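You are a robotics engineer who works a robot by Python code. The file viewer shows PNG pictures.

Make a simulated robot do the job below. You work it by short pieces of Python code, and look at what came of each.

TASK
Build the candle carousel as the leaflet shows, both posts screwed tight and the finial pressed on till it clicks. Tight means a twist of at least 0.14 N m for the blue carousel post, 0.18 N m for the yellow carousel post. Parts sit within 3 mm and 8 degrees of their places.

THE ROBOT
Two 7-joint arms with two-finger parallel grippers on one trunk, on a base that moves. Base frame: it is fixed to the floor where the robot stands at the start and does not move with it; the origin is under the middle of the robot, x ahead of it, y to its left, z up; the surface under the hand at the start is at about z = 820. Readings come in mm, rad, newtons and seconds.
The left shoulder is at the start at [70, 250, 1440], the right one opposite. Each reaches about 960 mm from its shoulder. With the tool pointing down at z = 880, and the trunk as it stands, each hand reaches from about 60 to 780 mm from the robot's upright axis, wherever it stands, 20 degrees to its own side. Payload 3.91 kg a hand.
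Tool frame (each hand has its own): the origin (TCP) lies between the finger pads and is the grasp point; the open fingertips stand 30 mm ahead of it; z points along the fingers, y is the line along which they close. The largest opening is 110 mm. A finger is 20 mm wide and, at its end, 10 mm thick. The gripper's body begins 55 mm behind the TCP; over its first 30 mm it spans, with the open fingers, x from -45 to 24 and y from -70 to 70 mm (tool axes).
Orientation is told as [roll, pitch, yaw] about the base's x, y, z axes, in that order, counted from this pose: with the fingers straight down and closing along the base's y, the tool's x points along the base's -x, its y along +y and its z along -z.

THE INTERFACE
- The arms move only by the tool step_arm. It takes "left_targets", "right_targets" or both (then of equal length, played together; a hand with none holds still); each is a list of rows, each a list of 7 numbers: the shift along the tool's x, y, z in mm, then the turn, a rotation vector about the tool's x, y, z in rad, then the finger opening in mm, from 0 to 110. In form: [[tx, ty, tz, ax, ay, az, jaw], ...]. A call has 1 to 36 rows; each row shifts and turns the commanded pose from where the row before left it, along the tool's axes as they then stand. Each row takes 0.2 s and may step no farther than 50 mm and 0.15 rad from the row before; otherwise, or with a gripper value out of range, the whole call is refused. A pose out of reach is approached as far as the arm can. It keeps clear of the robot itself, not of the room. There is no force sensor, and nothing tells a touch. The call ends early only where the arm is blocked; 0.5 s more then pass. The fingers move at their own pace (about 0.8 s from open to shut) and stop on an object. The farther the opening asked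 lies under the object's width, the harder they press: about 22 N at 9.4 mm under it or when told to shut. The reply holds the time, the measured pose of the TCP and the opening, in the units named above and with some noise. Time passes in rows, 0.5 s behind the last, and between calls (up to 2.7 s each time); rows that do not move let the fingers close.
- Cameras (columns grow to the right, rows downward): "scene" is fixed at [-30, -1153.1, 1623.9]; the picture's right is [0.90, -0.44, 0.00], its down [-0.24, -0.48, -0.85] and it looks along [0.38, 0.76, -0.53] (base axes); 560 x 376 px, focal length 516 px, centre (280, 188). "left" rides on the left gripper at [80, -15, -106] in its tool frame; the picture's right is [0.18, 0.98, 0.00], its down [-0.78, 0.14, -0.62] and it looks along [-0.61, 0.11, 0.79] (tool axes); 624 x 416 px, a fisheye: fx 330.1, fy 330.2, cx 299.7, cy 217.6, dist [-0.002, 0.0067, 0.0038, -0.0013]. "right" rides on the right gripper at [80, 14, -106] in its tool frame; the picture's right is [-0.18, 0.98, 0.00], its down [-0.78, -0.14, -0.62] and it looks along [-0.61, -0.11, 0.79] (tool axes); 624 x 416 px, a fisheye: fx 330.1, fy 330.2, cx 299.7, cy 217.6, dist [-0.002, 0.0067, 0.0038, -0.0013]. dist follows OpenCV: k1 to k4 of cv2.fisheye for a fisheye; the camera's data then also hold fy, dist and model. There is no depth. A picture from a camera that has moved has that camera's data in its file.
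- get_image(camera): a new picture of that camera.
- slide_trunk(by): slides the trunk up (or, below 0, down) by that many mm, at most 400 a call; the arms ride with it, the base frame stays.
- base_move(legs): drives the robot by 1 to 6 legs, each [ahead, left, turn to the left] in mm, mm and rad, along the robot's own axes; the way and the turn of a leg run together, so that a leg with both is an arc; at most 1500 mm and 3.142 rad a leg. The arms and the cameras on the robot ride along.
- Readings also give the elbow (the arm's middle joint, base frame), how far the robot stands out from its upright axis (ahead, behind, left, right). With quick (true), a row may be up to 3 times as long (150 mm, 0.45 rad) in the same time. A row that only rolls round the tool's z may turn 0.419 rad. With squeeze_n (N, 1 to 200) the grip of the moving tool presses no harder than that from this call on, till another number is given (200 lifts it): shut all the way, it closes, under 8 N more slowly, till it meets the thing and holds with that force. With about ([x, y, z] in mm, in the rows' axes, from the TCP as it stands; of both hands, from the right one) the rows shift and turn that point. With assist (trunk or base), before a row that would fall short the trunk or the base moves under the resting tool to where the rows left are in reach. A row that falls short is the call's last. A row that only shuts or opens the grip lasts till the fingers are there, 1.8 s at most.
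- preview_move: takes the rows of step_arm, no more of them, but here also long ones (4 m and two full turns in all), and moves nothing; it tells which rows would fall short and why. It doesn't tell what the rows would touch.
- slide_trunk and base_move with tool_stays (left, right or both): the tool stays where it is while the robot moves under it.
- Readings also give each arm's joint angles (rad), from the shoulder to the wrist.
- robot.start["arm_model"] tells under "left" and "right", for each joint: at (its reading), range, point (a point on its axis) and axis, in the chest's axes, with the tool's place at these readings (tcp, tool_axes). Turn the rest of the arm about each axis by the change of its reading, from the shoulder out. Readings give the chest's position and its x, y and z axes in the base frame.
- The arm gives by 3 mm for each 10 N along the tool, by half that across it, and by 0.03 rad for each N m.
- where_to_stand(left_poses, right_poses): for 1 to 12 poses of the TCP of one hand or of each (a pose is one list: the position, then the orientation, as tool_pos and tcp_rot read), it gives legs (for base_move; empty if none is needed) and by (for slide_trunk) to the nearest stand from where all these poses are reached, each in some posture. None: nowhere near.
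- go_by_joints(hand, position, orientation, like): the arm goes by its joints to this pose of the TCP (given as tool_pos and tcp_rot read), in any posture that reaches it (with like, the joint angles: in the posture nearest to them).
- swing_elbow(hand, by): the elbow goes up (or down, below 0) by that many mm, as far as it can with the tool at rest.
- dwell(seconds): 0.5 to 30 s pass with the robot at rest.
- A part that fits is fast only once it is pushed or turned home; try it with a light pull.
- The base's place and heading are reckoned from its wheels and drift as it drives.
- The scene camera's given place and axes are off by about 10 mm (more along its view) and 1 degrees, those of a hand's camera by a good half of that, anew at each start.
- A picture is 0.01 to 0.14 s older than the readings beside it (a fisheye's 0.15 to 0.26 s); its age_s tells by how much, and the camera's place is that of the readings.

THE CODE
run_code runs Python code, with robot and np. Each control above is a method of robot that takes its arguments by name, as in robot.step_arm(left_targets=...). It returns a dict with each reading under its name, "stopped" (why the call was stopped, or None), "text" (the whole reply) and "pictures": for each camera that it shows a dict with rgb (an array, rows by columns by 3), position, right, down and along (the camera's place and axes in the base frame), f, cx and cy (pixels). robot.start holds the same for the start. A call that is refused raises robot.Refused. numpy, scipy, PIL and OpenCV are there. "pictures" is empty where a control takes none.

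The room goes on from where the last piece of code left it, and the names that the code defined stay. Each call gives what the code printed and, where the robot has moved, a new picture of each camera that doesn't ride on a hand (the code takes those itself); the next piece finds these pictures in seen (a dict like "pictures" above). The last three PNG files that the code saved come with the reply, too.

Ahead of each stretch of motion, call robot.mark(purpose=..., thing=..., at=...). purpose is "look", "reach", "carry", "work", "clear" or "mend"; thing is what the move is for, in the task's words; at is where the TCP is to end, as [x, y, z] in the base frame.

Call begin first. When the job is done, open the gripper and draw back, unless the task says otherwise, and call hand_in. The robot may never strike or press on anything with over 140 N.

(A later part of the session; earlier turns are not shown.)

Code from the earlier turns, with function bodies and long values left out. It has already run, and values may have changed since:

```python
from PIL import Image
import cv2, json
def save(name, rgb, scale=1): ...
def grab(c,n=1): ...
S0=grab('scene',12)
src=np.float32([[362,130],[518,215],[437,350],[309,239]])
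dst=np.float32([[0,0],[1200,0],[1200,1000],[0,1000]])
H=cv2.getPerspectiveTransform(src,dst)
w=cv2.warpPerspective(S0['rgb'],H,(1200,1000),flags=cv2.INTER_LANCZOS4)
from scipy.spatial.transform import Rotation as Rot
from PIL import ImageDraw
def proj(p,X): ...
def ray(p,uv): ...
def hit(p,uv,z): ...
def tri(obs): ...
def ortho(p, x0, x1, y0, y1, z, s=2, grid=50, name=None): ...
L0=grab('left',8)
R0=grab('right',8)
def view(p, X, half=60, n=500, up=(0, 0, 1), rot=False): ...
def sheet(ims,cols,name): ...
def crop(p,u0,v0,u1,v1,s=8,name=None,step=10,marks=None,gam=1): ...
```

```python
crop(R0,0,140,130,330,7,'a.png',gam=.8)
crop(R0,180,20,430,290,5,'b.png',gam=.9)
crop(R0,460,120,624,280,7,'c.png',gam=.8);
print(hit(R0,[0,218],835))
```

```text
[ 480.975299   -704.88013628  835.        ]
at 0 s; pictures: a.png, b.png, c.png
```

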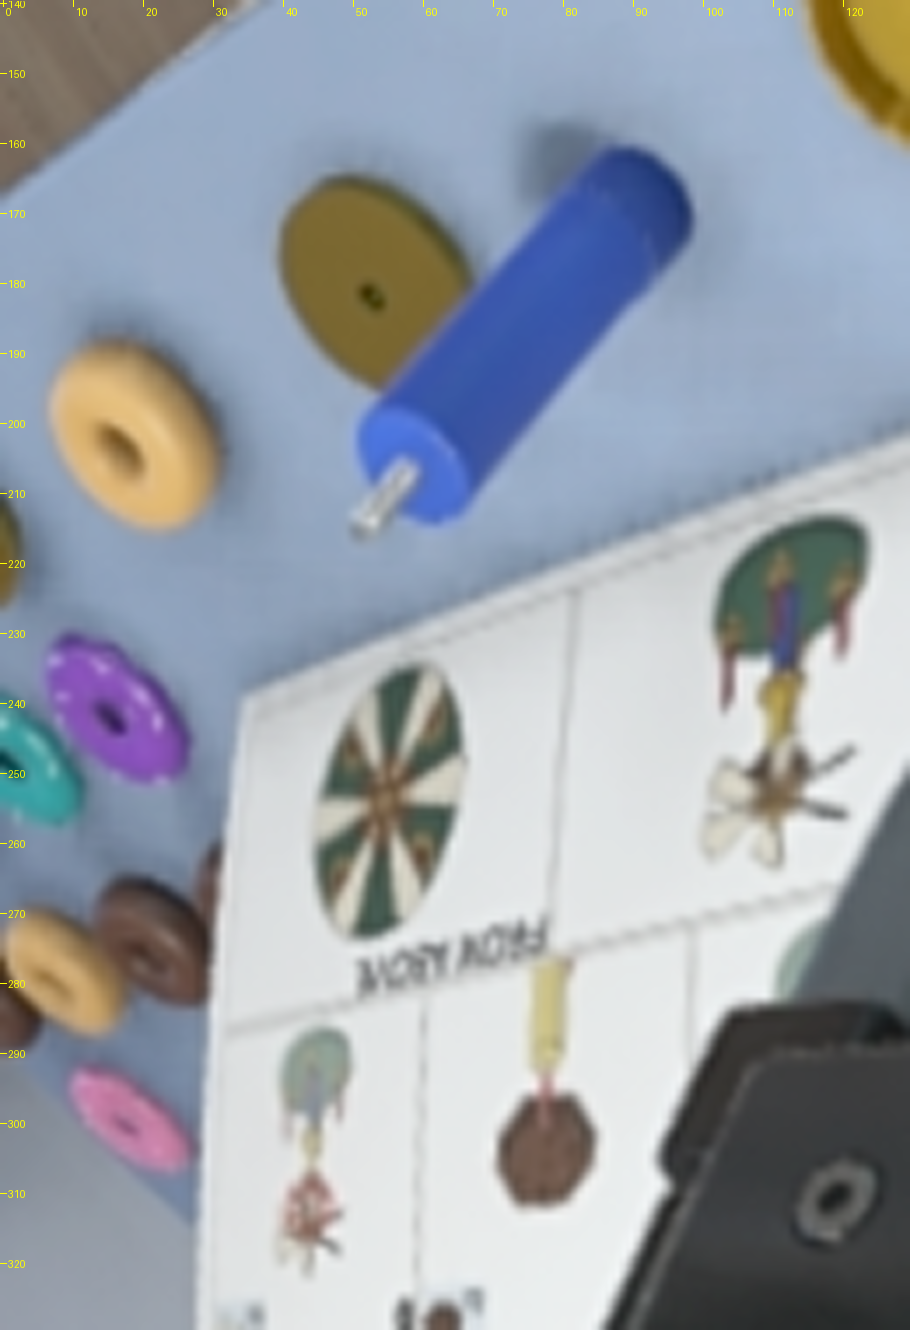

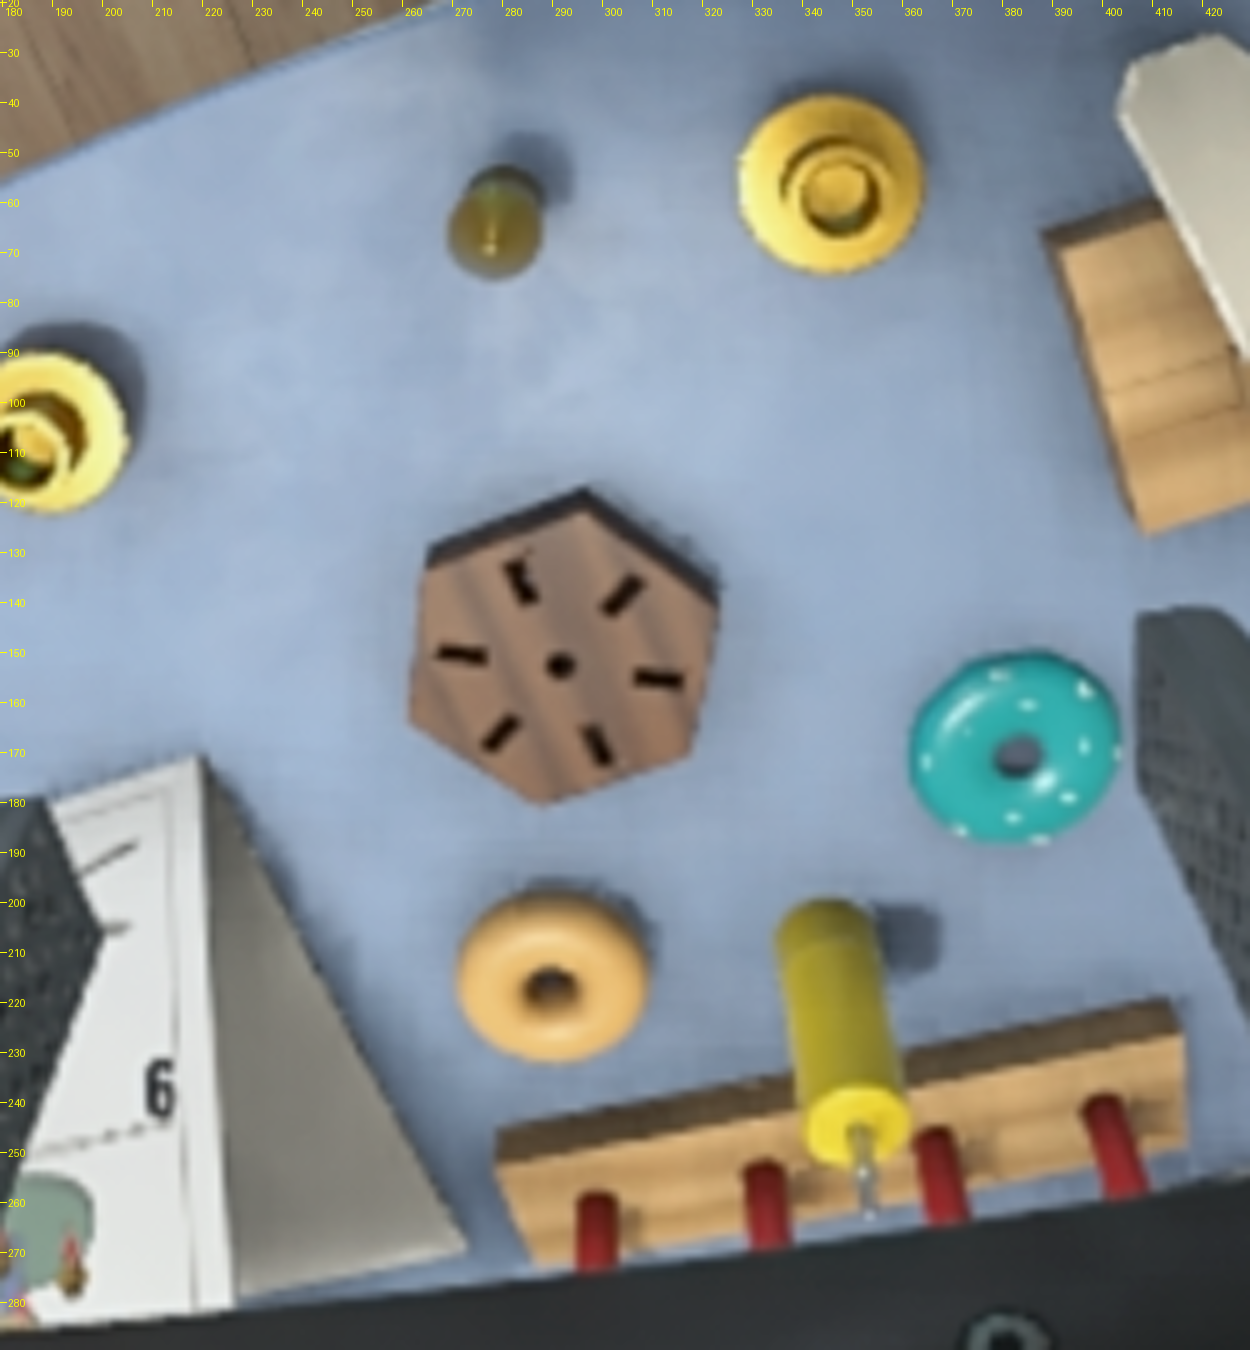

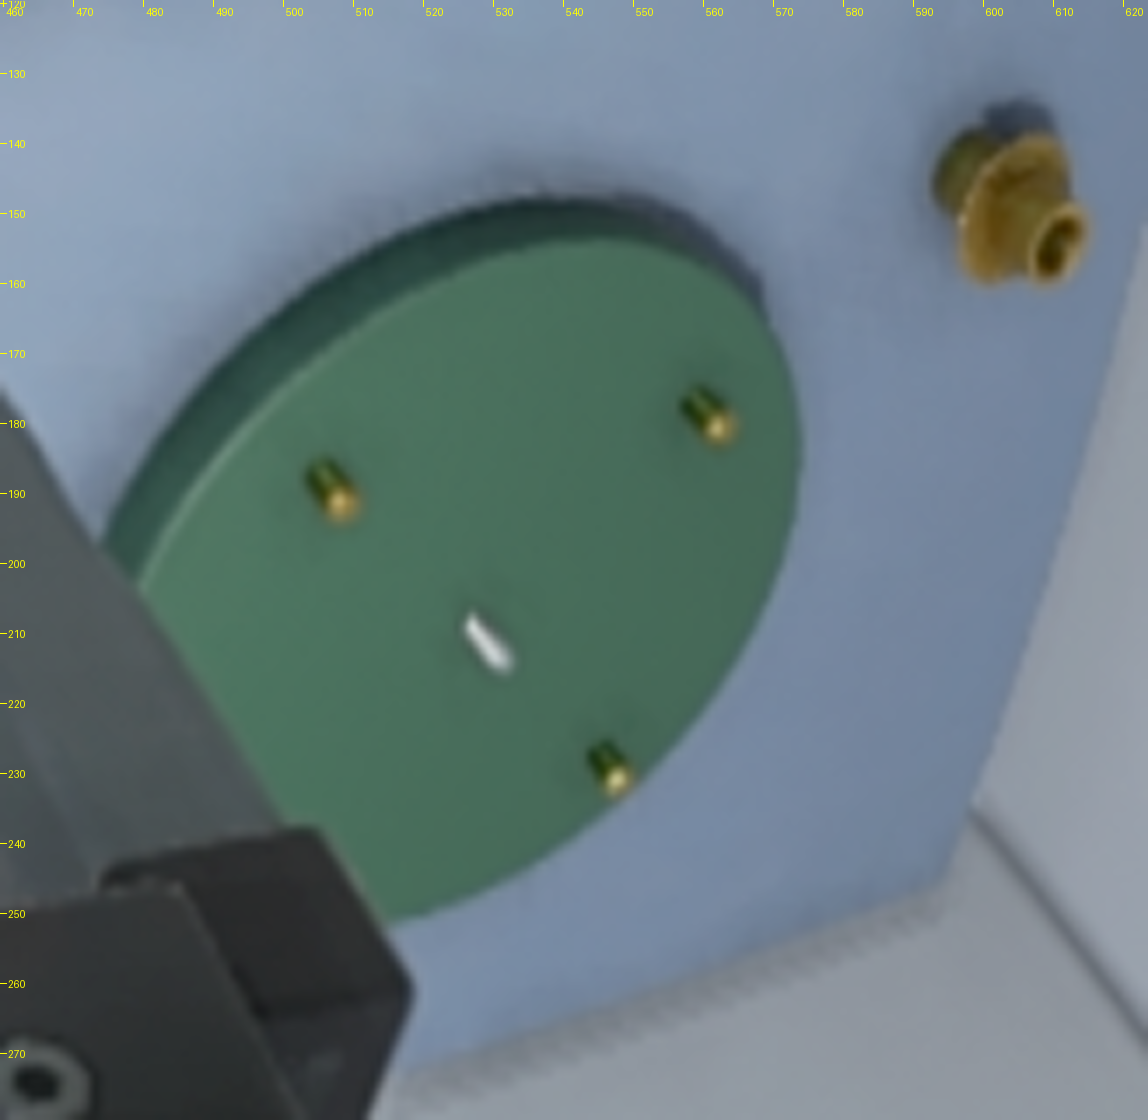

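```python
np.set_printoptions(precision=2,suppress=True,linewidth=160)
pts={'blue stud top':[(S0,(334.3,256.3)),(R0,(51.3,214.3))],
'blue top':[(S0,(334,262)),(R0,(58.3,206))],
'disc hole':[(S0,(351.5,315.4)),(R0,(52.6,181.9))],
'hub hole':[(S0,(286.5,215.1)),(R0,(291.7,152.6))],
'yel top':[(S0,(311.3,177.9)),(R0,(351,244.6))],
'yel pin':[(S0,(311.6,168.6)),(R0,(353.4,261.8))],
'cupA':[(S0,(239.6,204.7)),(R0,(347.5,59))],
'cupB':[(S0,(274.6,239.7)),(R0,(184.6,110.8))],
'finial':[(S0,(248,215.7)),(R0,(277.7,69))],
'leaf corner BL':[(S0,(308.5,238.2)),(R0,(219.8,170.7))],
'leaf corner BR':[(S0,(437,350)),(R0,(34.3,239))],
'leaf TR':[(S0,(518,215)),(R0,(31,403))],
'blk1 top':[(S0,(245,183.7)),(R0,(436,97))],
'blade1 tip':[(S0,(221,195)),(R0,(414,29))],
'cupC':[(L0,(289.5,194.3)),(R0,(610.5,154.3))],
'peg1':[(L0,(109,202)),(R0,(508,191))],
'peg2':[(L0,(194.3,211.3)),(R0,(562,180.5))],
'peg3':[(L0,(201,275.7)),(R0,(547.7,231))],
}
for k,v in pts.items():
    print(k,*tri(v))
for k,uv in {'TL':(362,130),'TR':(518,215)}.items(): print(k,hit(S0,uv,1100),hit(S0,uv,1130))
print(robot.start['text'])
help(robot.step_arm)
print([a for a in dir(robot) if not a.startswith('_')])
```

```text
blue stud top [ 451.22 -445.73  920.81] [array([ 0.8, -0.6]), array([-0.2, -1.7])]
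blue top [ 451.48 -445.46  904.6 ] [array([ 0.7, -0.5]), array([-0.2, -1.5])]
disc hole [ 450.52 -526.99  821.94] [array([ 1. , -0.6]), array([-0.2, -1.6])]
hub hole [ 480.5  -164.73  839.33] [array([ 0.2, -0.1]), array([-0. , -0.6])]
yel top [ 579.46 -114.11  897.45] [array([-0.4,  0.6]), array([0.4, 1.8])]
yel pin [ 578.72 -114.55  926.31] [array([-0.6,  0.8]), array([0.6, 2.5])]
cupA [380.24 -92.41 859.08] [array([ 1. , -0.3]), array([ 0.3, -2.7])]
cupB [ 400.76 -261.46  853.68] [array([ 1. , -0.4]), array([-0.1, -2.4])]
finial [ 377.22 -156.99  865.72] [array([ 1.2, -0.4]), array([ 0.2, -3.4])]
leaf corner BL [ 495.48 -258.11  822.59] [array([ 0.3, -0.2]), array([-0. , -0.7])]
leaf corner BR [ 551.92 -674.23  815.71] [array([ 0.2, -0.2]), array([-0. , -0.3])]
leaf TR [ 703.46 -654.15 1075.29] [array([-0.6,  1.4]), array([0.3, 1.6])]
blk1 top [428.85  -8.88 863.95] [array([ 0., -0.]), array([-0.,  0.])]
blade1 tip [355.69 -24.8  857.22] [array([ 1.7, -0.2]), array([ 1. , -4.5])]
cupC [541.04 314.02 844.38] [array([ 0.9, -6.6]), array([0.5, 4.1])]
peg1 [586.87 120.02 838.45] [array([ 0.7, -5.7]), array([0.7, 4.4])]
peg2 [581.41 221.08 839.47] [array([ 0.7, -6.1]), array([0.7, 4.2])]
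peg3 [680.73 226.25 839.57] [array([ 0.4, -4.7]), array([0.8, 3.4])]
TL [ 622.05 -266.98 1100.  ] [ 584.72 -317.72 1130.  ]
TR [ 674.89 -673.95 1100.  ] [ 634.52 -701.38 1130.  ]
t: 0.0
left_tool_pos: [453.3, 305.6, 1000.2]
left_tcp_rot: [-0.001, 0.002, 0.0]
left_grip_width: 109.8
left_joint angles: [0.106, -0.192, 0.304, 1.976, -0.236, -2.009, -0.391]
left_elbow: [132.0, 180.1, 1050.6]
right_tool_pos: [399.9, -141.4, 1063.6]
right_tcp_rot: [-0.001, 0.002, 0.0]
right_grip_width: 110.0
right_joint angles: [0.904, 0.73, -1.4, 2.183, -2.136, 1.613, -1.744]
right_elbow: [316.4, -503.6, 1251.5]
trunk travel left (down, up): [-875.0, 65.0]
robot x, y, heading: [-1.9, 0.4, -0.004]
stands out: [507.0, 290.0, 376.0, 576.0]
chest position: [3.4, -1.1, 1439.8]
chest axes: [[1.0, 0.0, -0.0028], [0.0, 1.0, 0.0006], [0.0028, -0.0006, 1.0]]
Help on function call in module __main__:

call(**given)

['Refused', 'start']
at 0 s; pictures: none, as the robot has not moved
```

```python
def line_plane(p,a,b):
    n=np.cross(ray(p,a),ray(p,b));n/=np.linalg.norm(n);return n,n@p['position']
save('a.png',crop(S0,0,0,330,376,4,gam=.7,step=20))
save('b.png',crop(L0,300,0,624,330,4,gam=.7,step=20))
for uv in [(285,10),(285,80)]:
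    print(ray(S0,uv))
print(ray(R0,(599,236)),ray(R0,(622,266)))
def xyint(p,u,q,v):
    a=ray(p,u)[:2];b=ray(q,v)[:2]
    t=np.linalg.solve(np.c_[a,-b],(q['position']-p['position'])[:2]);return p['position'][:2]+t[0]*a
print('corner',xyint(S0,(285,60),R0,(610,250)))
print('table corner',hit(R0,(594,244),820),hit(S0,(157,154),820))
```

```text
[ 0.44  0.87 -0.23]
[ 0.43  0.84 -0.35]
[ 0.55  0.7  -0.46] [ 0.58  0.73 -0.36]
corner [802.32 482.19]
table corner [760.91 399.85 820.  ] [270.82 354.52 820.  ]
at 0 s; pictures: a.png, b.png
```

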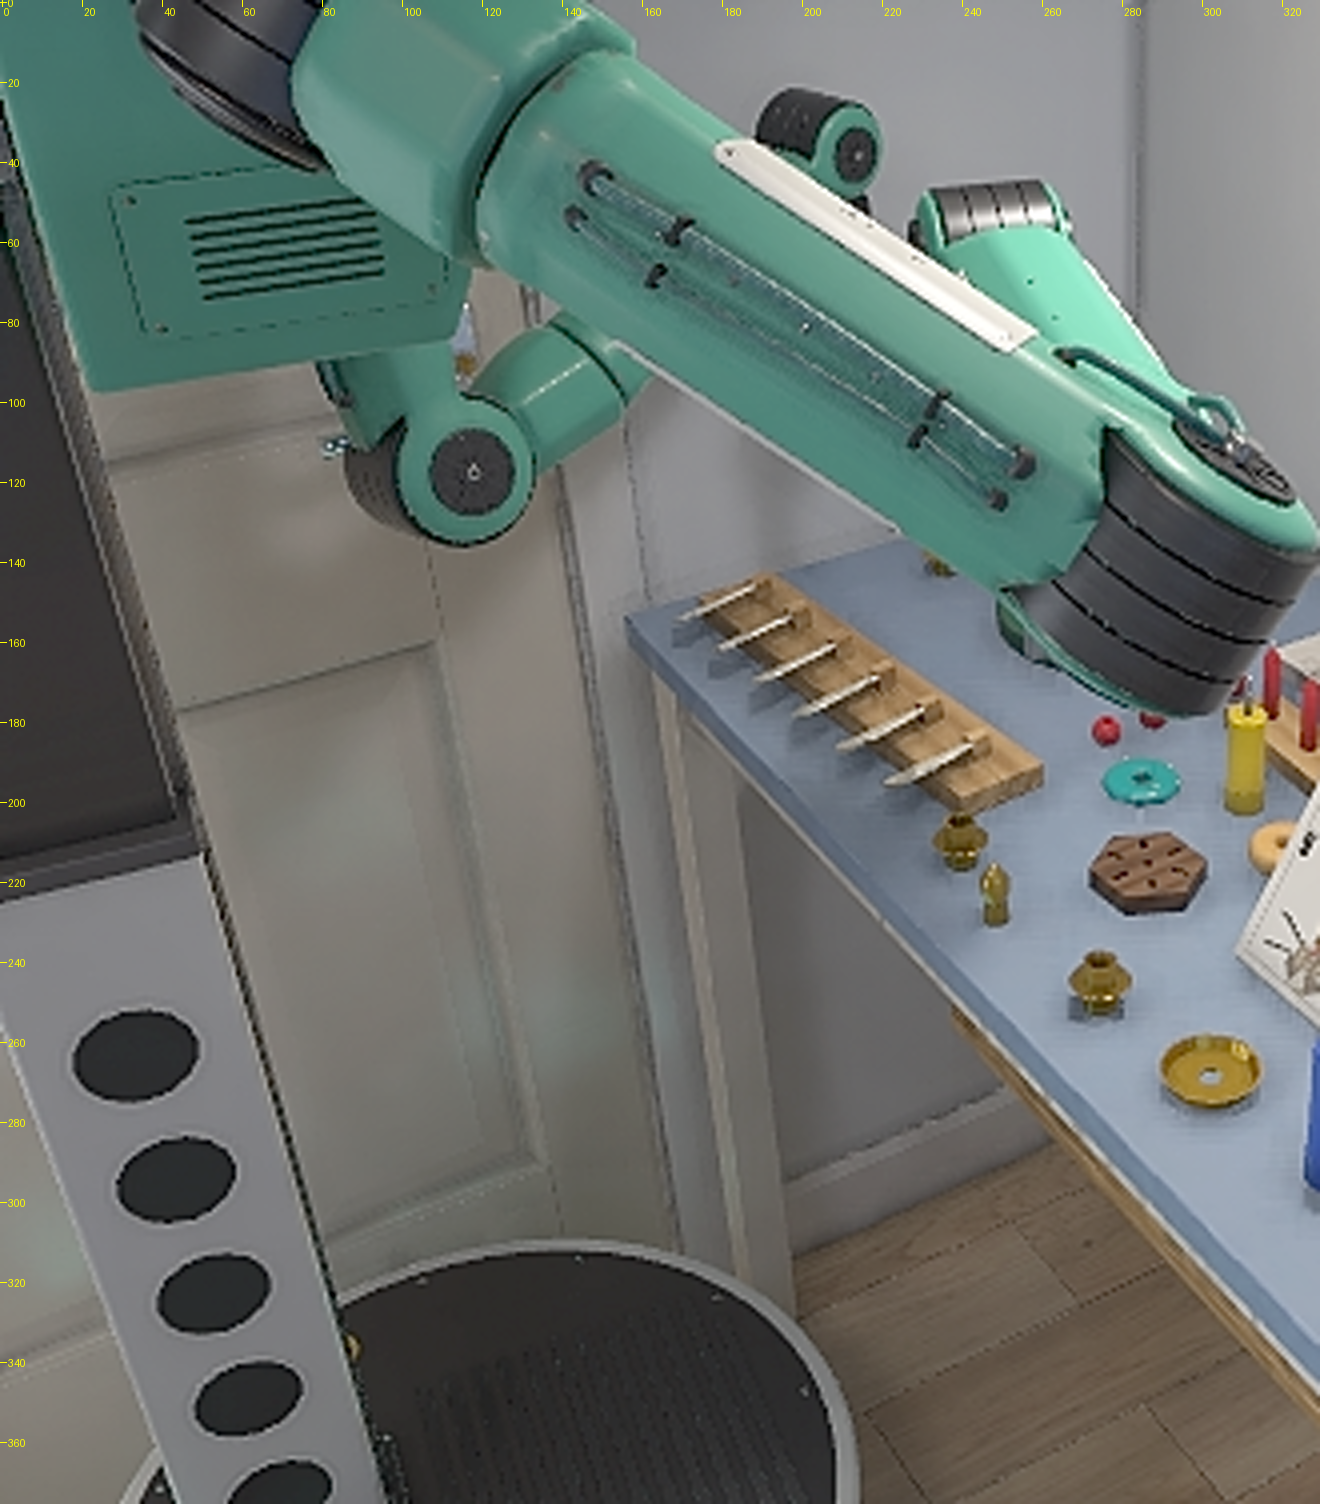

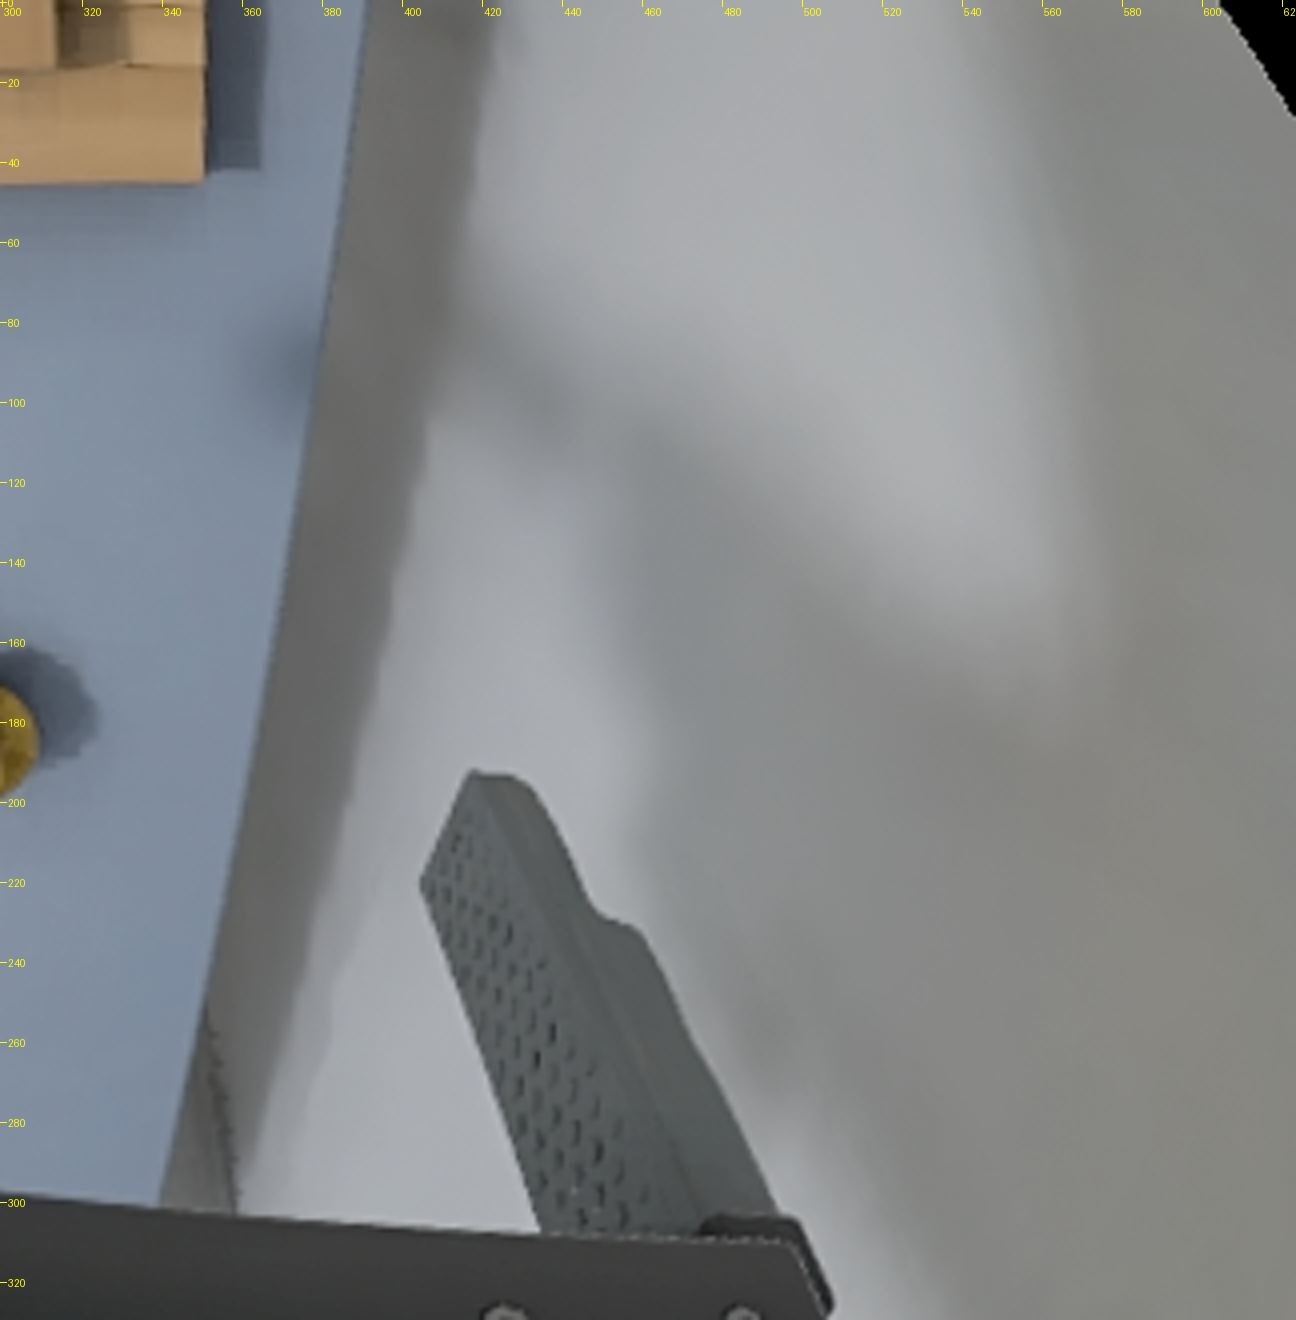

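```python
R0m=np.diag([-1.,1,-1])
def rpy2R(rpy): return Rot.from_euler('xyz',rpy).as_matrix()@R0m
def R2rpy(R): return Rot.from_matrix(R@R0m).as_euler('xyz')
AM=robot.start['arm_model']
def fk(h,q):
    m=AM[h];R=np.eye(3);t=np.zeros(3);pts=[];axs=[]
    for i in range(7):
        a=np.array(m['axis'][i]);a/=np.linalg.norm(a);p=np.array(m['point'][i])
        pts.append(R@p+t);axs.append(R@a)
        Ri=Rot.from_rotvec(a*(q[i]-m['at'][i])).as_matrix()
        t=R@(p-Ri@p)+t;R=R@Ri
    return R@np.array(m['tcp'])+t,R@np.array(m['tool_axes']).T,np.array(pts),np.array(axs)
from scipy.optimize import least_squares
def ik(h,pos,R,q0,chest=(3.4,-1.1,1439.8),hd=0,w=0.5):
    Rc=Rot.from_euler('z',hd).as_matrix();pc=Rc.T@(np.array(pos)-chest);Rt=Rc.T@R
    rg=np.array(AM[h]['range'])
    def f(q):
        p,Rq,_,_=fk(h,q)
        return np.r_[p-pc,300*Rot.from_matrix(Rq@Rt.T).as_rotvec(),w*(q-q0)]
    s=least_squares(f,np.clip(q0,rg[:,0]+1e-3,rg[:,1]-1e-3),bounds=(rg[:,0],rg[:,1]))
    el=Rc@fk(h,s.x)[2][3]+chest
    return s.x,np.linalg.norm(s.fun[:6]),el
qR=np.array(AM['right']['at']);qL=np.array(AM['left']['at'])
T={'blue':(451,-446,890),'cup4':(480,-720,860),'cupA':(380,-92,860),'base':(630,170,880),'basehi':(630,170,1090),'pegfar':(682,226,870),'cand':(650,-185,900),'cupC':(541,314,860),'bl6':(370,290,880),'bl1':(429,-9,880)}
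for chest,hd in [((3.4,-1.1,1440),0),((3.4,-1.1,1290),0),((110,0,1400),0.12),((110,0,1400),0.3)]:
    print(chest,hd)
    for k,v in T.items():
        q,e,el=ik('right',v,rpy2R([0,0,0]),qR,np.array(chest),hd);print('  ',k,q,round(e,1),el)
r=robot.preview_move(right_targets=[[-230,310,50,0,0,0,60]]);print(r)
r=robot.preview_move(left_targets=[[-100,-130,100,0,0,0,60]]);print(r)
```

```text
(3.4, -1.1, 1440) 0
   blue [ 0.71  1.12 -1.44  1.62 -2.02  0.96 -2.53] 0.0 [ 196.36 -602.6  1298.88]
   cup4 [ 1.01  1.14 -1.94  1.08 -1.57  0.65 -3.  ] 65.4 [ 222.01 -605.75 1337.25]
   cupA [ 0.67  0.53 -1.58  1.75 -2.44  1.3  -1.79] 0.0 [ 292.14 -433.72 1163.08]
   base [ 0.98 -0.4  -1.57  0.32 -1.99  1.1  -2.33] 23.0 [ 369.04  -75.72 1240.59]
   basehi [ 1.18 -0.23 -1.34  0.84 -2.06  1.54 -2.1 ] 0.0 [ 427.13 -139.45 1299.18]
   pegfar [ 1.   -0.4  -1.57  0.34 -1.99  1.02 -2.31] 87.3 [ 372.33  -75.71 1245.62]
   cand [ 0.93  0.41 -1.37  1.08 -2.06  1.24 -2.45] 0.0 [ 371.91 -392.35 1220.21]
   cupC [ 0.86 -0.4  -1.57  0.64 -2.21  1.1  -1.99] 81.1 [ 343.67  -75.74 1206.99]
   bl6 [ 0.68 -0.4  -1.57  0.91 -2.45  1.35 -1.73] 11.5 [ 296.08  -75.77 1160.55]
   bl1 [ 0.75  0.32 -1.55  1.58 -2.36  1.36 -1.8 ] 0.0 [ 334.28 -355.82 1159.58]
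(3.4, -1.1, 1290) 0
   blue [ 0.87  1.32 -1.34  1.91 -1.89  1.21 -2.51] 0.0 [ 162.53 -632.96 1218.22]
   cup4 [ 1.51  1.34 -2.19  1.35 -1.57  0.89 -3.  ] 53.8 [ 174.41 -636.33 1273.34]
   cupA [ 0.83  0.59 -1.48  2.08 -2.26  1.58 -1.68] 0.0 [ 323.04 -457.95 1060.77]
   base [ 1.11 -0.27 -1.38  0.72 -2.1   1.44 -2.16] 0.0 [ 412.45 -124.44 1127.08]
   basehi [ 1.37 -0.21 -1.24  0.96 -1.95  1.75 -2.03] 0.0 [ 450.15 -148.43 1220.51]
   pegfar [ 1.2  -0.4  -1.57  0.45 -1.85  1.26 -2.26] 43.6 [ 405.8   -75.67 1161.71]
   cand [ 1.07  0.54 -1.3   1.39 -1.99  1.49 -2.33] 0.0 [ 382.5  -438.68 1127.05]
   cupC [ 1.09 -0.4  -1.57  0.81 -2.03  1.33 -1.89] 46.2 [ 389.39  -75.7  1125.11]
   bl6 [ 0.89 -0.39 -1.53  1.21 -2.26  1.62 -1.58] 0.0 [ 352.77  -80.08 1064.77]
   bl1 [ 0.91  0.37 -1.45  1.88 -2.19  1.63 -1.68] 0.0 [ 371.67 -374.9  1059.58]
(110, 0, 1400) 0.12
   blue [ 0.64  1.48 -1.62  1.99 -2.19  0.76 -2.24] 0.0 [ 285.2  -629.37 1355.97]
   cup4 [ 1.06  1.5  -2.14  1.39 -1.57  0.5  -3.  ] 46.5 [ 287.79 -630.11 1369.11]
   cupA [ 0.54  0.68 -1.62  2.1  -2.62  1.42 -1.49] 0.0 [ 397.85 -454.76 1123.28]
   base [ 0.89 -0.03 -1.47  1.11 -2.23  1.38 -1.86] 0.0 [ 512.51 -171.44 1153.05]
   basehi [ 1.13  0.04 -1.33  1.45 -2.04  1.72 -1.7 ] 0.0 [ 566.26 -192.08 1234.  ]
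   pegfar [ 0.95 -0.29 -1.43  0.59 -2.17  1.26 -2.08] 0.0 [ 496.25  -69.46 1184.43]
   cand [ 0.83  0.79 -1.39  1.68 -2.13  1.28 -2.1 ] 0.0 [ 458.41 -480.47 1205.18]
   cupC [ 0.85 -0.4  -1.57  0.75 -2.25  1.29 -1.77] 4.7 [ 453.18  -33.8  1162.82]
   bl6 [ 0.66 -0.3  -1.64  1.26 -2.46  1.52 -1.41] 0.0 [ 418.11  -75.85 1103.57]
   bl1 [ 0.65  0.47 -1.57  1.97 -2.49  1.51 -1.5 ] 0.0 [ 443.75 -377.07 1109.87]
(110, 0, 1400) 0.3
   blue [ 0.58  1.63 -1.76  2.02 -2.33  0.55 -2.02] 0.0 [ 359.26 -602.88 1402.87]
   cup4 [ 1.33  1.67 -2.57  1.42 -1.52  0.35 -3.  ] 52.9 [ 334.38 -609.21 1391.19]
   cupA [ 0.45  0.81 -1.59  2.17 -2.69  1.37 -1.35] 0.0 [ 449.91 -444.57 1139.97]
   base [ 0.87  0.2  -1.42  1.3  -2.23  1.39 -1.73] 0.0 [ 555.92 -184.41 1148.66]
   basehi [ 1.1   0.26 -1.29  1.62 -2.02  1.73 -1.58] 0.0 [ 607.84 -196.36 1229.32]
   pegfar [ 0.93 -0.   -1.4   0.91 -2.18  1.31 -1.9 ] 0.0 [ 550.27 -103.58 1166.35]
   cand [ 0.76  1.02 -1.38  1.8  -2.11  1.18 -1.99] 0.0 [ 496.13 -487.11 1239.44]
   cupC [ 0.84 -0.19 -1.48  0.96 -2.29  1.35 -1.65] 0.0 [ 498.05  -41.81 1144.  ]
   bl6 [ 0.68 -0.15 -1.57  1.38 -2.46  1.54 -1.29] 0.0 [ 458.88  -68.77 1095.96]
   bl1 [ 0.58  0.62 -1.53  2.06 -2.53  1.48 -1.38] 0.0 [ 488.86 -371.13 1120.66]
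{'stopped': None, 'text': 'every row is in reach', 'every row is in reach': '', 'pictures': {}}
{'stopped': None, 'text': 'every row is in reach', 'every row is in reach': '', 'pictures': {}}
at 0 s; pictures: scene
```

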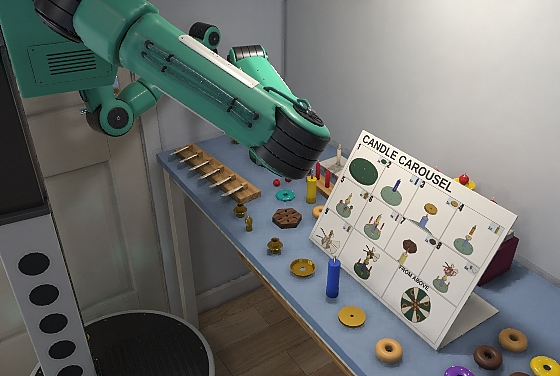

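```python
import time
rs=[robot.get_image(camera='right') for i in range(10)]
print(rs[0]['text'])
for r in rs[:6]: print(r.get('t'),r.get('right_tool_pos'),r.get('right_tcp_rot'),r.get('robot x, y, heading'),r['pictures']['right']['position'],np.round(r['pictures']['right']['along'],4).tolist())
hd=0.38;ch=np.array([85,-10,1370])
for k,v in T.items():
    q,e,el=ik('right',v,rpy2R([0,0,-0.6 if v[1]<-400 else 0]),qR,ch,hd);print('  ',k,q,round(e,1),el)
Rc=Rot.from_euler('z',hd).as_matrix()
for park in [(225,170,900),(215,190,880),(230,200,900)]:
    q,e,el=ik('left',park,rpy2R([0,0,0]),qL,ch,hd)
    rel=Rc.T@(np.array(park)-ch)+[3.4,-1,1440]
    print(park,q,e,el,'rel',rel, 'elbow now',Rc.T@(el-ch)+[3.4,-1,1440])
```

```text
taken
None None None None [ 319.6 -126.  1169. ] [0.6056, -0.1111, -0.788]
None None None None [ 319.6 -126.  1169. ] [0.6056, -0.1111, -0.788]
None None None None [ 319.6 -126.  1169. ] [0.6056, -0.1111, -0.788]
None None None None [ 319.6 -126.  1169. ] [0.6056, -0.1111, -0.788]
None None None None [ 319.6 -126.  1169. ] [0.6056, -0.1111, -0.788]
None None None None [ 319.6 -126.  1169. ] [0.6056, -0.1111, -0.788]
   blue [ 0.69  1.74 -1.86  2.08 -2.26  0.54 -1.45] 0.0 [ 354.35 -598.97 1403.32]
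   cup4 [ 1.43  1.79 -2.57  1.29 -1.01  0.54 -3.  ] 4.0 [ 310.93 -610.82 1364.74]
   cupA [ 0.48  0.88 -1.55  2.24 -2.63  1.4  -1.3 ] 0.0 [ 465.55 -443.38 1130.63]
   base [ 0.91  0.28 -1.37  1.35 -2.19  1.43 -1.72] 0.0 [ 561.11 -188.2  1135.  ]
   basehi [ 1.14  0.34 -1.24  1.63 -1.96  1.76 -1.58] 0.0 [ 608.54 -194.81 1218.9 ]
   pegfar [ 0.97  0.09 -1.36  0.97 -2.14  1.35 -1.88] 0.0 [ 555.45 -110.35 1150.19]
   cand [ 0.78  1.11 -1.35  1.84 -2.05  1.19 -1.98] 0.0 [ 498.53 -490.12 1235.72]
   cupC [ 0.9  -0.1  -1.43  1.03 -2.25  1.4  -1.62] 0.0 [ 506.61  -46.9  1126.5 ]
   bl6 [ 0.74 -0.09 -1.51  1.45 -2.4   1.58 -1.26] 0.0 [ 469.18  -66.87 1079.68]
   bl1 [ 0.62  0.69 -1.48  2.12 -2.46  1.5  -1.34] 0.0 [ 501.79 -370.04 1110.51]
(225, 170, 900) [-0.69 -0.18 -0.37  2.34 -0.37 -1.72 -0.24] 0.0015252660820147623 [-134.71   88.56 1054.33] rel [200.18 114.23 970.  ] elbow now [-164.08  172.03 1124.33]
(215, 190, 880) [-0.71 -0.18 -0.28  2.32 -0.32 -1.65 -0.3 ] 0.0014889762633200569 [-140.62   86.52 1058.97] rel [198.31 136.51 950.  ] elbow now [-170.33  172.32 1128.97]
(230, 200, 900) [-0.65 -0.19 -0.28  2.35 -0.32 -1.74 -0.32] 0.0013909392101094941 [-121.12   90.16 1045.86] rel [215.95 140.24 970.  ] elbow now [-150.86  168.47 1115.86]
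at 0 s; pictures: none, as the robot has not moved
```

```python
from scipy.spatial.transform import Slerp
CMD={h:dict(p=np.array(robot.start[h+'_tool_pos'],float),R=np.eye(3)@R0m,j=110.) for h in ['left','right']}
LAST=robot.start; LOG=[]
def Ryaw(y,pitch=0,roll=0): return rpy2R([roll,pitch,y])
def meas(h='right',r=None):
    r=r or LAST
    return np.array(r[h+'_tool_pos'],float),rpy2R(r[h+'_tcp_rot'])
def yaw_of(R): return R2rpy(R)[2]
def rows_from(h,poses):
    p,R=CMD[h]['p'].copy(),CMD[h]['R'].copy();rows=[]
    for (p2,R2,j) in poses:
        rows.append([*map(float,R.T@(p2-p)),*map(float,Rot.from_matrix(R.T@R2).as_rotvec()),float(j)]);p,R=p2,R2
    return rows
def plan(h,wps,v=45,w=0.14,blend=40,ease=True):
    # wps: list of (pos, yaw or None, jaw or None); yaw is unwrapped about base z, tilt is kept
    c=CMD[h];y0=c.setdefault('yaw',0.)
    K=[np.r_[c['p'],y0,c['j']]]
    for (p,y,j) in wps: K.append(np.r_[p if p is not None else K[-1][:3],K[-1][3] if y is None else y,K[-1][4] if j is None else j])
    K=np.array(K,float)
    L=lambda a,b:max(np.linalg.norm(b[:3]-a[:3])/v,abs(b[3]-a[3])/w,1e-6)
    D=[K[0]]
    for i in range(1,len(K)-1):
        la=np.linalg.norm(K[i,:3]-K[i-1,:3]);lb=np.linalg.norm(K[i+1,:3]-K[i,:3])
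        a=K[i]+(K[i-1]-K[i])*min(.5,blend/max(la,1e-6));b=K[i]+(K[i+1]-K[i])*min(.5,blend/max(lb,1e-6))
        for t in np.linspace(0,1,15): D.append((1-t)**2*a+2*t*(1-t)*K[i]+t*t*b)
    D.append(K[-1]);D=np.array(D)
    s=np.r_[0,np.cumsum([L(D[i],D[i+1]) for i in range(len(D)-1)])];S=s[-1]
    if ease:
        n=int(np.ceil(S))
        while True:
            n=max(n,1);wt=np.minimum(1,np.minimum((np.arange(n)+1)/2.,(n-np.arange(n))/3.))
            if wt.sum()>=S: break
            n+=1
    else: n=max(1,int(np.ceil(S-1e-6)));wt=np.ones(n)
    ss=np.cumsum(wt)/wt.sum()*S
    Q=np.stack([np.interp(ss,s,D[:,k]) for k in range(5)],1);Q[-1]=K[-1]
    return [(q[:3],Rot.from_euler('z',q[3]-y0).as_matrix()@c['R'],q[4]) for q in Q],K[-1][3]
def status(r,h):
    p,R=meas(h,r);c=CMD[h]
    e=Rot.from_matrix(R@c['R'].T).as_rotvec()
    print(f"t={r['t']} {h} pos {p} rpy {r[h+'_tcp_rot']} grip {r[h+'_grip_width']} | meas-cmd {p-c['p']} rot(mrad) {np.round(e*1000,1)} q {np.array(r[h+'_joint angles'])} el {r[h+'_elbow']} chest z {r['chest position'][2]}"+(f"  STOPPED: {r['stopped']}" if r['stopped'] else ''))
def run(h,poses,yaw=None,prev=True,**kw):
    global LAST
    if prev:
        pr=robot.preview_move(**{h+'_targets':rows_from(h,poses)[:36]})
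        if 'every row is in reach' not in pr['text']: raise RuntimeError(pr['text'])
    for i in range(0,len(poses),36):
        part=poses[i:i+36]
        r=robot.step_arm(**{h+'_targets':rows_from(h,part)},**kw);LAST=r
        CMD[h].update(p=np.array(part[-1][0],float),R=part[-1][1],j=part[-1][2])
        LOG.append((h,dict(CMD[h]),{k:v for k,v in r.items() if k!='pictures'}))
        if r['stopped']: status(r,h);print(r['text']);raise RuntimeError('stopped')
    if yaw is not None: CMD[h]['yaw']=yaw
    status(r,h);return r
def go(wps,h='right',v=45,w=0.14,blend=40,ease=True,**kw):
    poses,y=plan(h,wps,v,w,blend,ease);return run(h,poses,y,**kw)
robot.mark(purpose='clear',thing='left hand, out of the way of the blades and base',at=[200,140,930])
poses,y=plan('left',[((330,215,975),None,None)])
print(robot.preview_move(left_targets=rows_from('left',plan('left',[((200,140,930),None,None)])[0]))['text'])
r=go([((200,140,930),None,None)],h='left')
print(r['text'])
```

```text
every row is in reach
t=2.9 left pos [198.  142.6 930.4] rpy [0.0, 0.002, 0.0] grip 109.8 | meas-cmd [-2.   2.6  0.4] rot(mrad) [0. 2. 0.] q [-0.7  -0.13 -0.27  2.28 -0.27 -1.61  0.12] el [-169.1, 191.2, 1123.8] chest z 1440.3
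t: 2.9
left_tool_pos: [198.0, 142.6, 930.4]
left_tcp_rot: [0.0, 0.002, 0.0]
left_grip_width: 109.8
left_joint angles: [-0.7, -0.131, -0.272, 2.278, -0.274, -1.614, 0.119]
left_elbow: [-169.1, 191.2, 1123.8]
right_tool_pos: [400.1, -141.8, 1063.7]
right_tcp_rot: [0.001, 0.002, 0.0]
right_grip_width: 110.0
right_joint angles: [0.904, 0.73, -1.4, 2.178, -2.133, 1.611, -1.747]
right_elbow: [316.4, -503.6, 1251.5]
left joints allow a turn about the tool's z of: [5.411, 0.0]
trunk travel left (down, up): [-875.0, 65.0]
robot x, y, heading: [-1.9, 0.4, -0.004]
stands out: [446.0, 290.0, 315.0, 577.0]
chest position: [2.4, -1.6, 1440.3]
chest axes: [[1.0, 0.0, -0.0016], [0.0, 1.0, 0.0008], [0.0016, -0.0008, 1.0]]
at 3 s; pictures: scene
```

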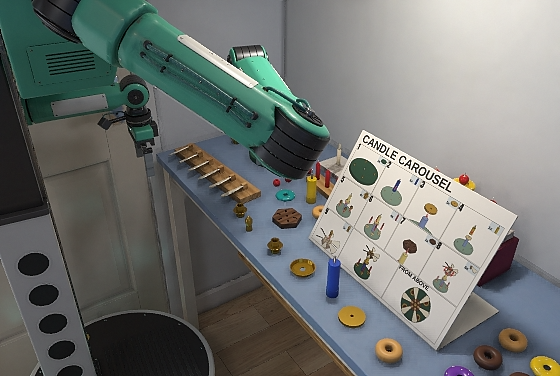

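```python
robot.mark(purpose='reach',thing='stand for the carousel base and its parts',at=[523,16,1064])
r=robot.base_move(legs=[[97,-30,0.4]]);LAST=r
print(r['text'])
V={}
V['r0']=R0
def look(name,n=4,cam='right'):
    p=grab(cam,n);p['tp'],p['tR']=meas(cam if cam!='scene' else 'right');p['jaw']=LAST[cam+'_grip_width'] if cam!='scene' else 0;V[name]=p;return p
R0['tp'],R0['tR']=meas('right',robot.start);R0['jaw']=110
p=look('r1');save('a.png',np.rot90(p['rgb'],2),2)
ortho(p,300,850,-400,450,820,1.6,name='b.png');
```

```text
t: 5.0
left_tool_pos: [230.8, 198.4, 932.0]
left_tcp_rot: [0.001, 0.003, 0.401]
left_grip_width: 109.8
left_joint angles: [-0.698, -0.133, -0.274, 2.279, -0.276, -1.616, 0.119]
left_elbow: [-126.9, 99.7, 1125.1]
right_tool_pos: [527.4, 17.5, 1062.9]
right_tcp_rot: [0.003, 0.003, 0.401]
right_grip_width: 110.0
right_joint angles: [0.906, 0.73, -1.398, 2.178, -2.133, 1.611, -1.747]
right_elbow: [590.8, -349.0, 1248.3]
trunk travel left (down, up): [-875.0, 65.0]
robot x, y, heading: [104.5, -10.1, 0.4]
stands out: [447.0, 290.0, 315.0, 577.0]
chest position: [107.1, -9.9, 1440.5]
chest axes: [[0.9202, 0.3914, -0.0024], [-0.3914, 0.9202, 0.0009], [0.0025, 0.0001, 1.0]]
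at 5 s; pictures: scene, a.png, b.png
```

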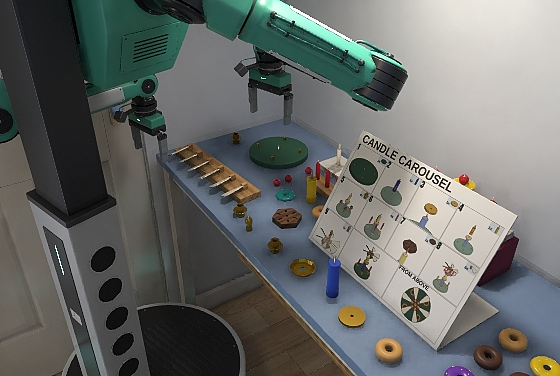

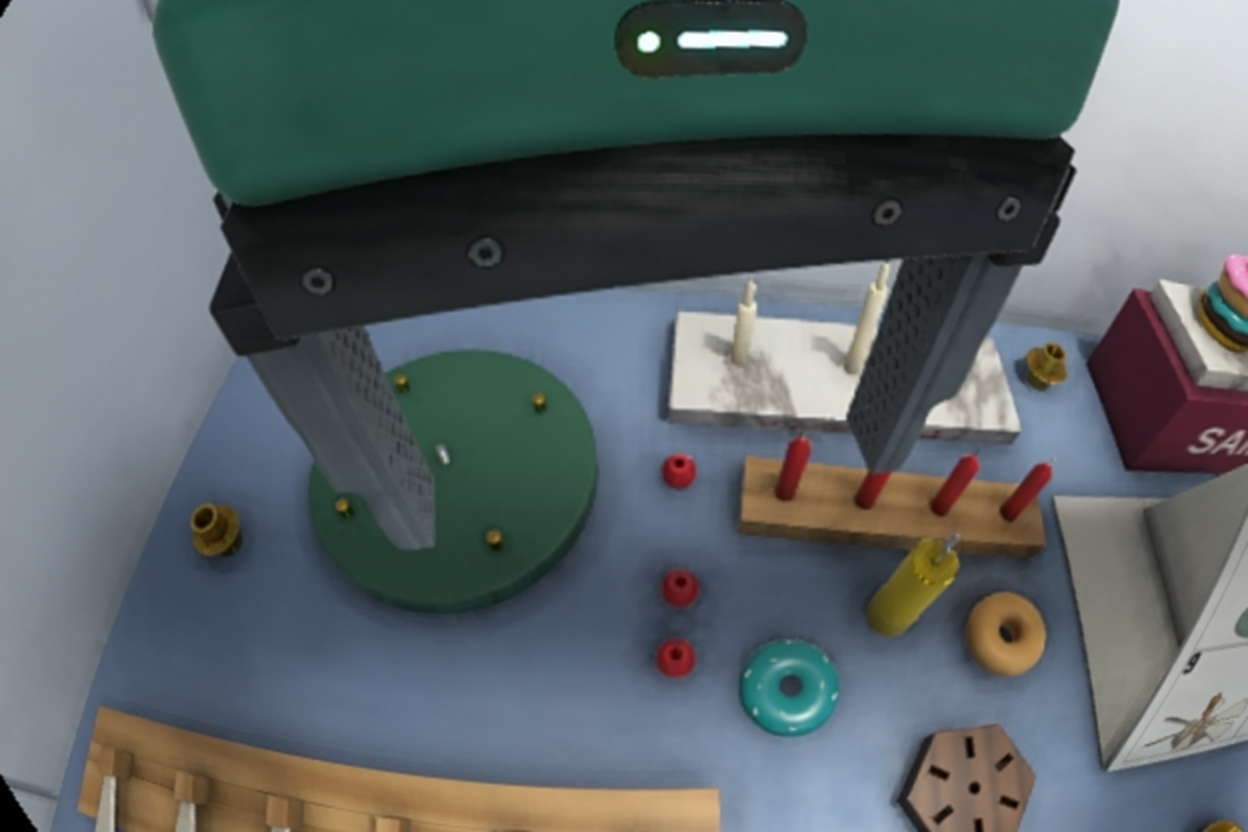

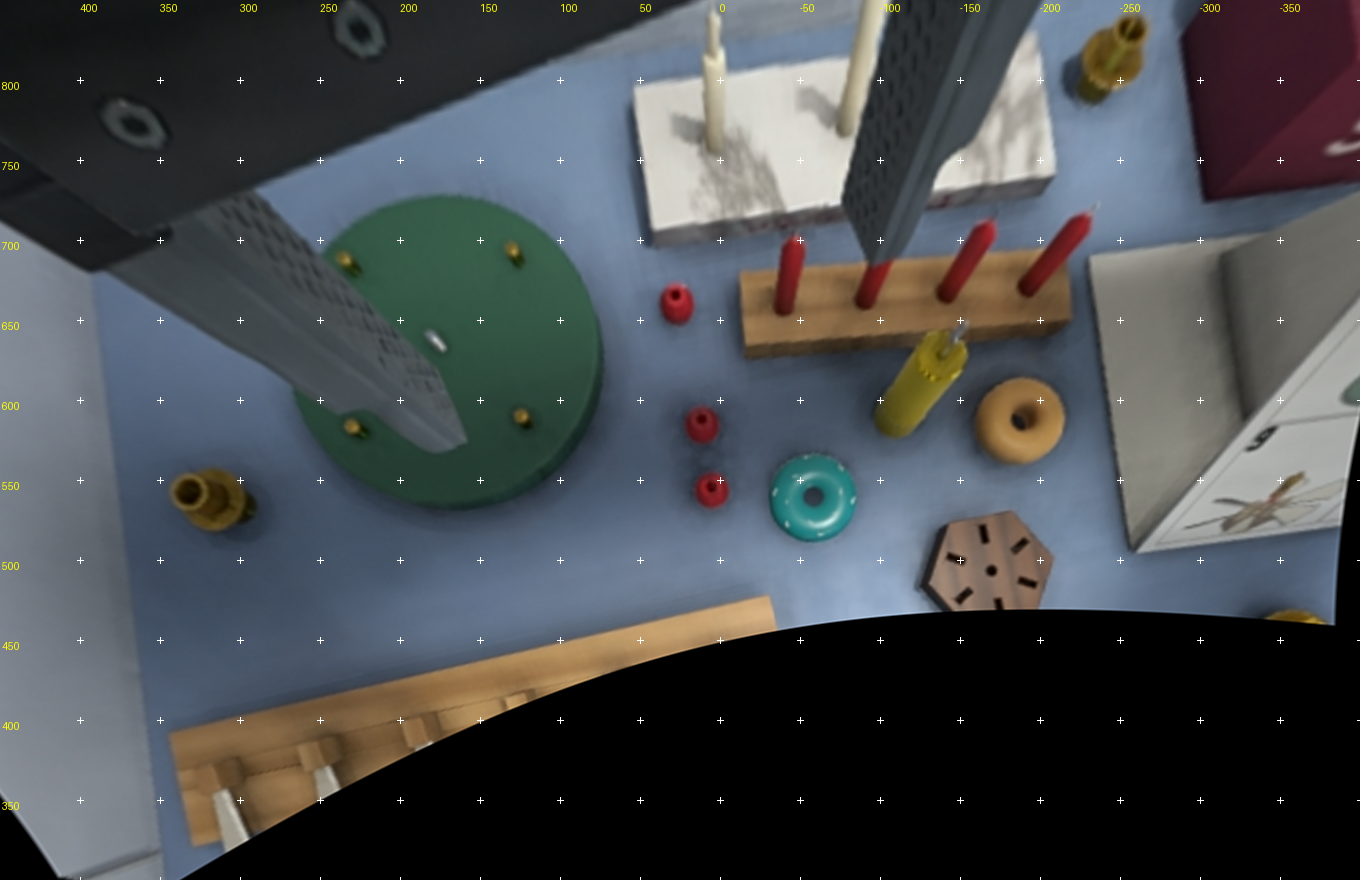

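```python
def sync(h='right',pos=True,rot=True):
    p,R=meas(h)
    if pos: CMD[h]['p']=p
    if rot:
        CMD[h]['R']=R;y=yaw_of(R);y0=CMD[h].get('yaw',0.);CMD[h]['yaw']=y+2*np.pi*np.round((y0-y)/(2*np.pi))
_plan0=plan
def plan(h,wps,v=45,w=0.14,blend=40,ease=True):
    poses,y=_plan0(h,wps,v,w,blend,ease)
    return [(p,Ryaw(yaw_of(R)),j) for p,R,j in poses],y
sync('right');sync('left')
robot.mark(purpose='reach',thing='blue carousel post',at=[451,-446,890])
r=go([((470,-290,1055),0.12,75)])
p=look('r2');save('a.png',np.rot90(p['rgb'],2),2)
```

```text
t=7.8 right pos [ 467.8 -290.9 1057.6] rpy [-0.001, -0.002, 0.121] grip 74.7 | meas-cmd [-2.2 -0.9  2.6] rot(mrad) [-0.8 -2.1  1. ] q [ 0.58  1.68 -1.48  2.48 -2.3   0.99 -1.83] el [409.0, -584.4, 1462.1] chest z 1439.4
at 8 s; pictures: scene, a.png
```

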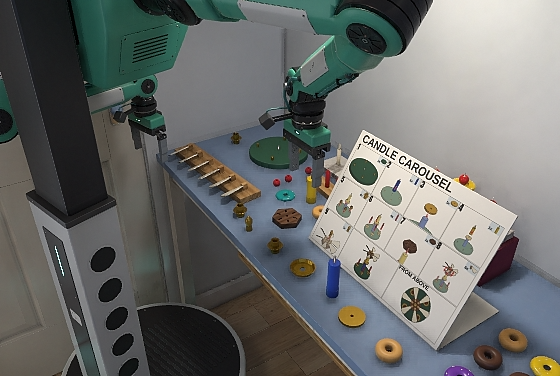

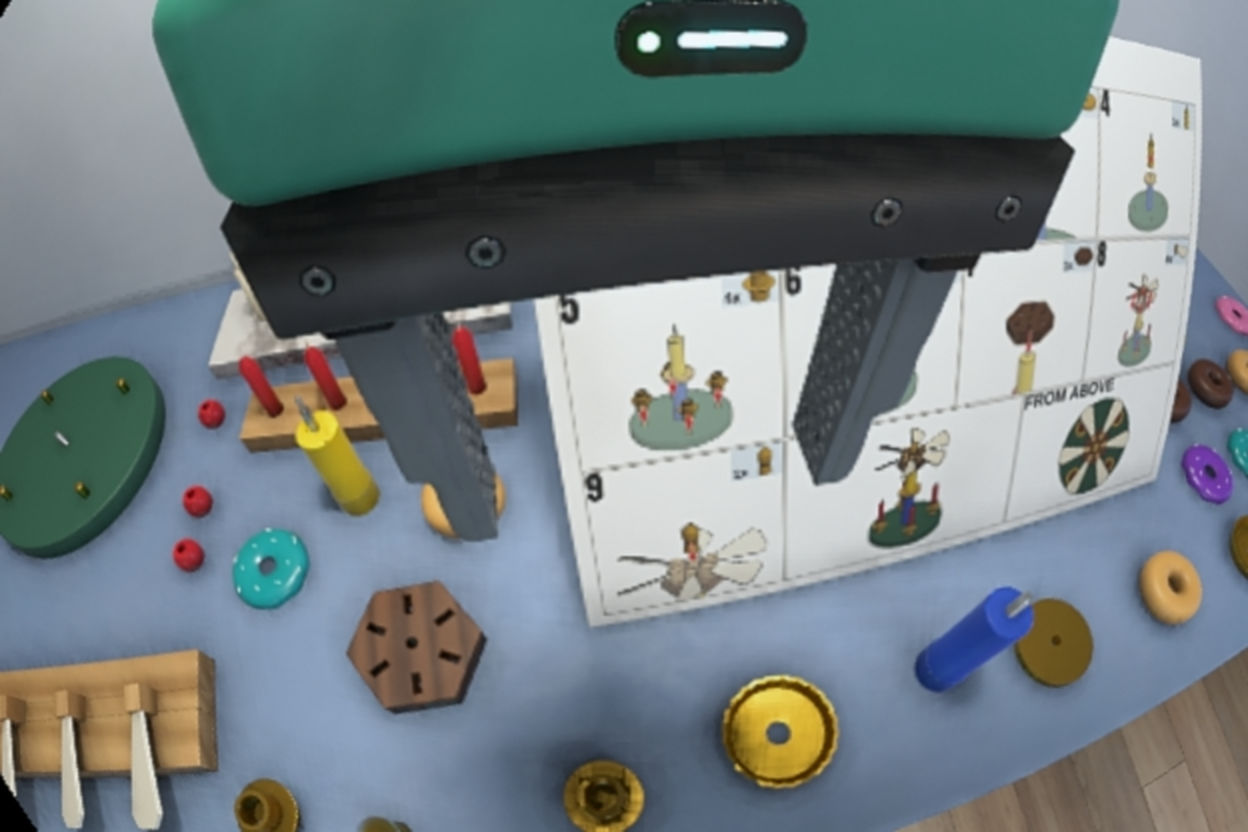

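```python
r=go([((451,-446,985),-0.15,55)])
p=look('r3');save('a.png',np.rot90(p['rgb'],2),2)
sheet([view(V['r2'],(540,-300,870),70,600),view(V['r2'],(600,-300,960),70,600),view(V['r3'],(550,-450,880),80,600),view(V['r3'],(570,-590,880),80,600)],2,'b.png')
```

```text
t=10.4 right pos [ 450.  -445.3  989.3] rpy [0.004, 0.002, -0.149] grip 55.4 | meas-cmd [-1.   0.7  4.3] rot(mrad) [4.3 1.4 1. ] q [ 0.49  1.83 -1.73  2.18 -2.36  0.49 -1.78] el [379.4, -589.0, 1515.0] chest z 1439.6
at 10 s; pictures: scene, a.png, b.png
```

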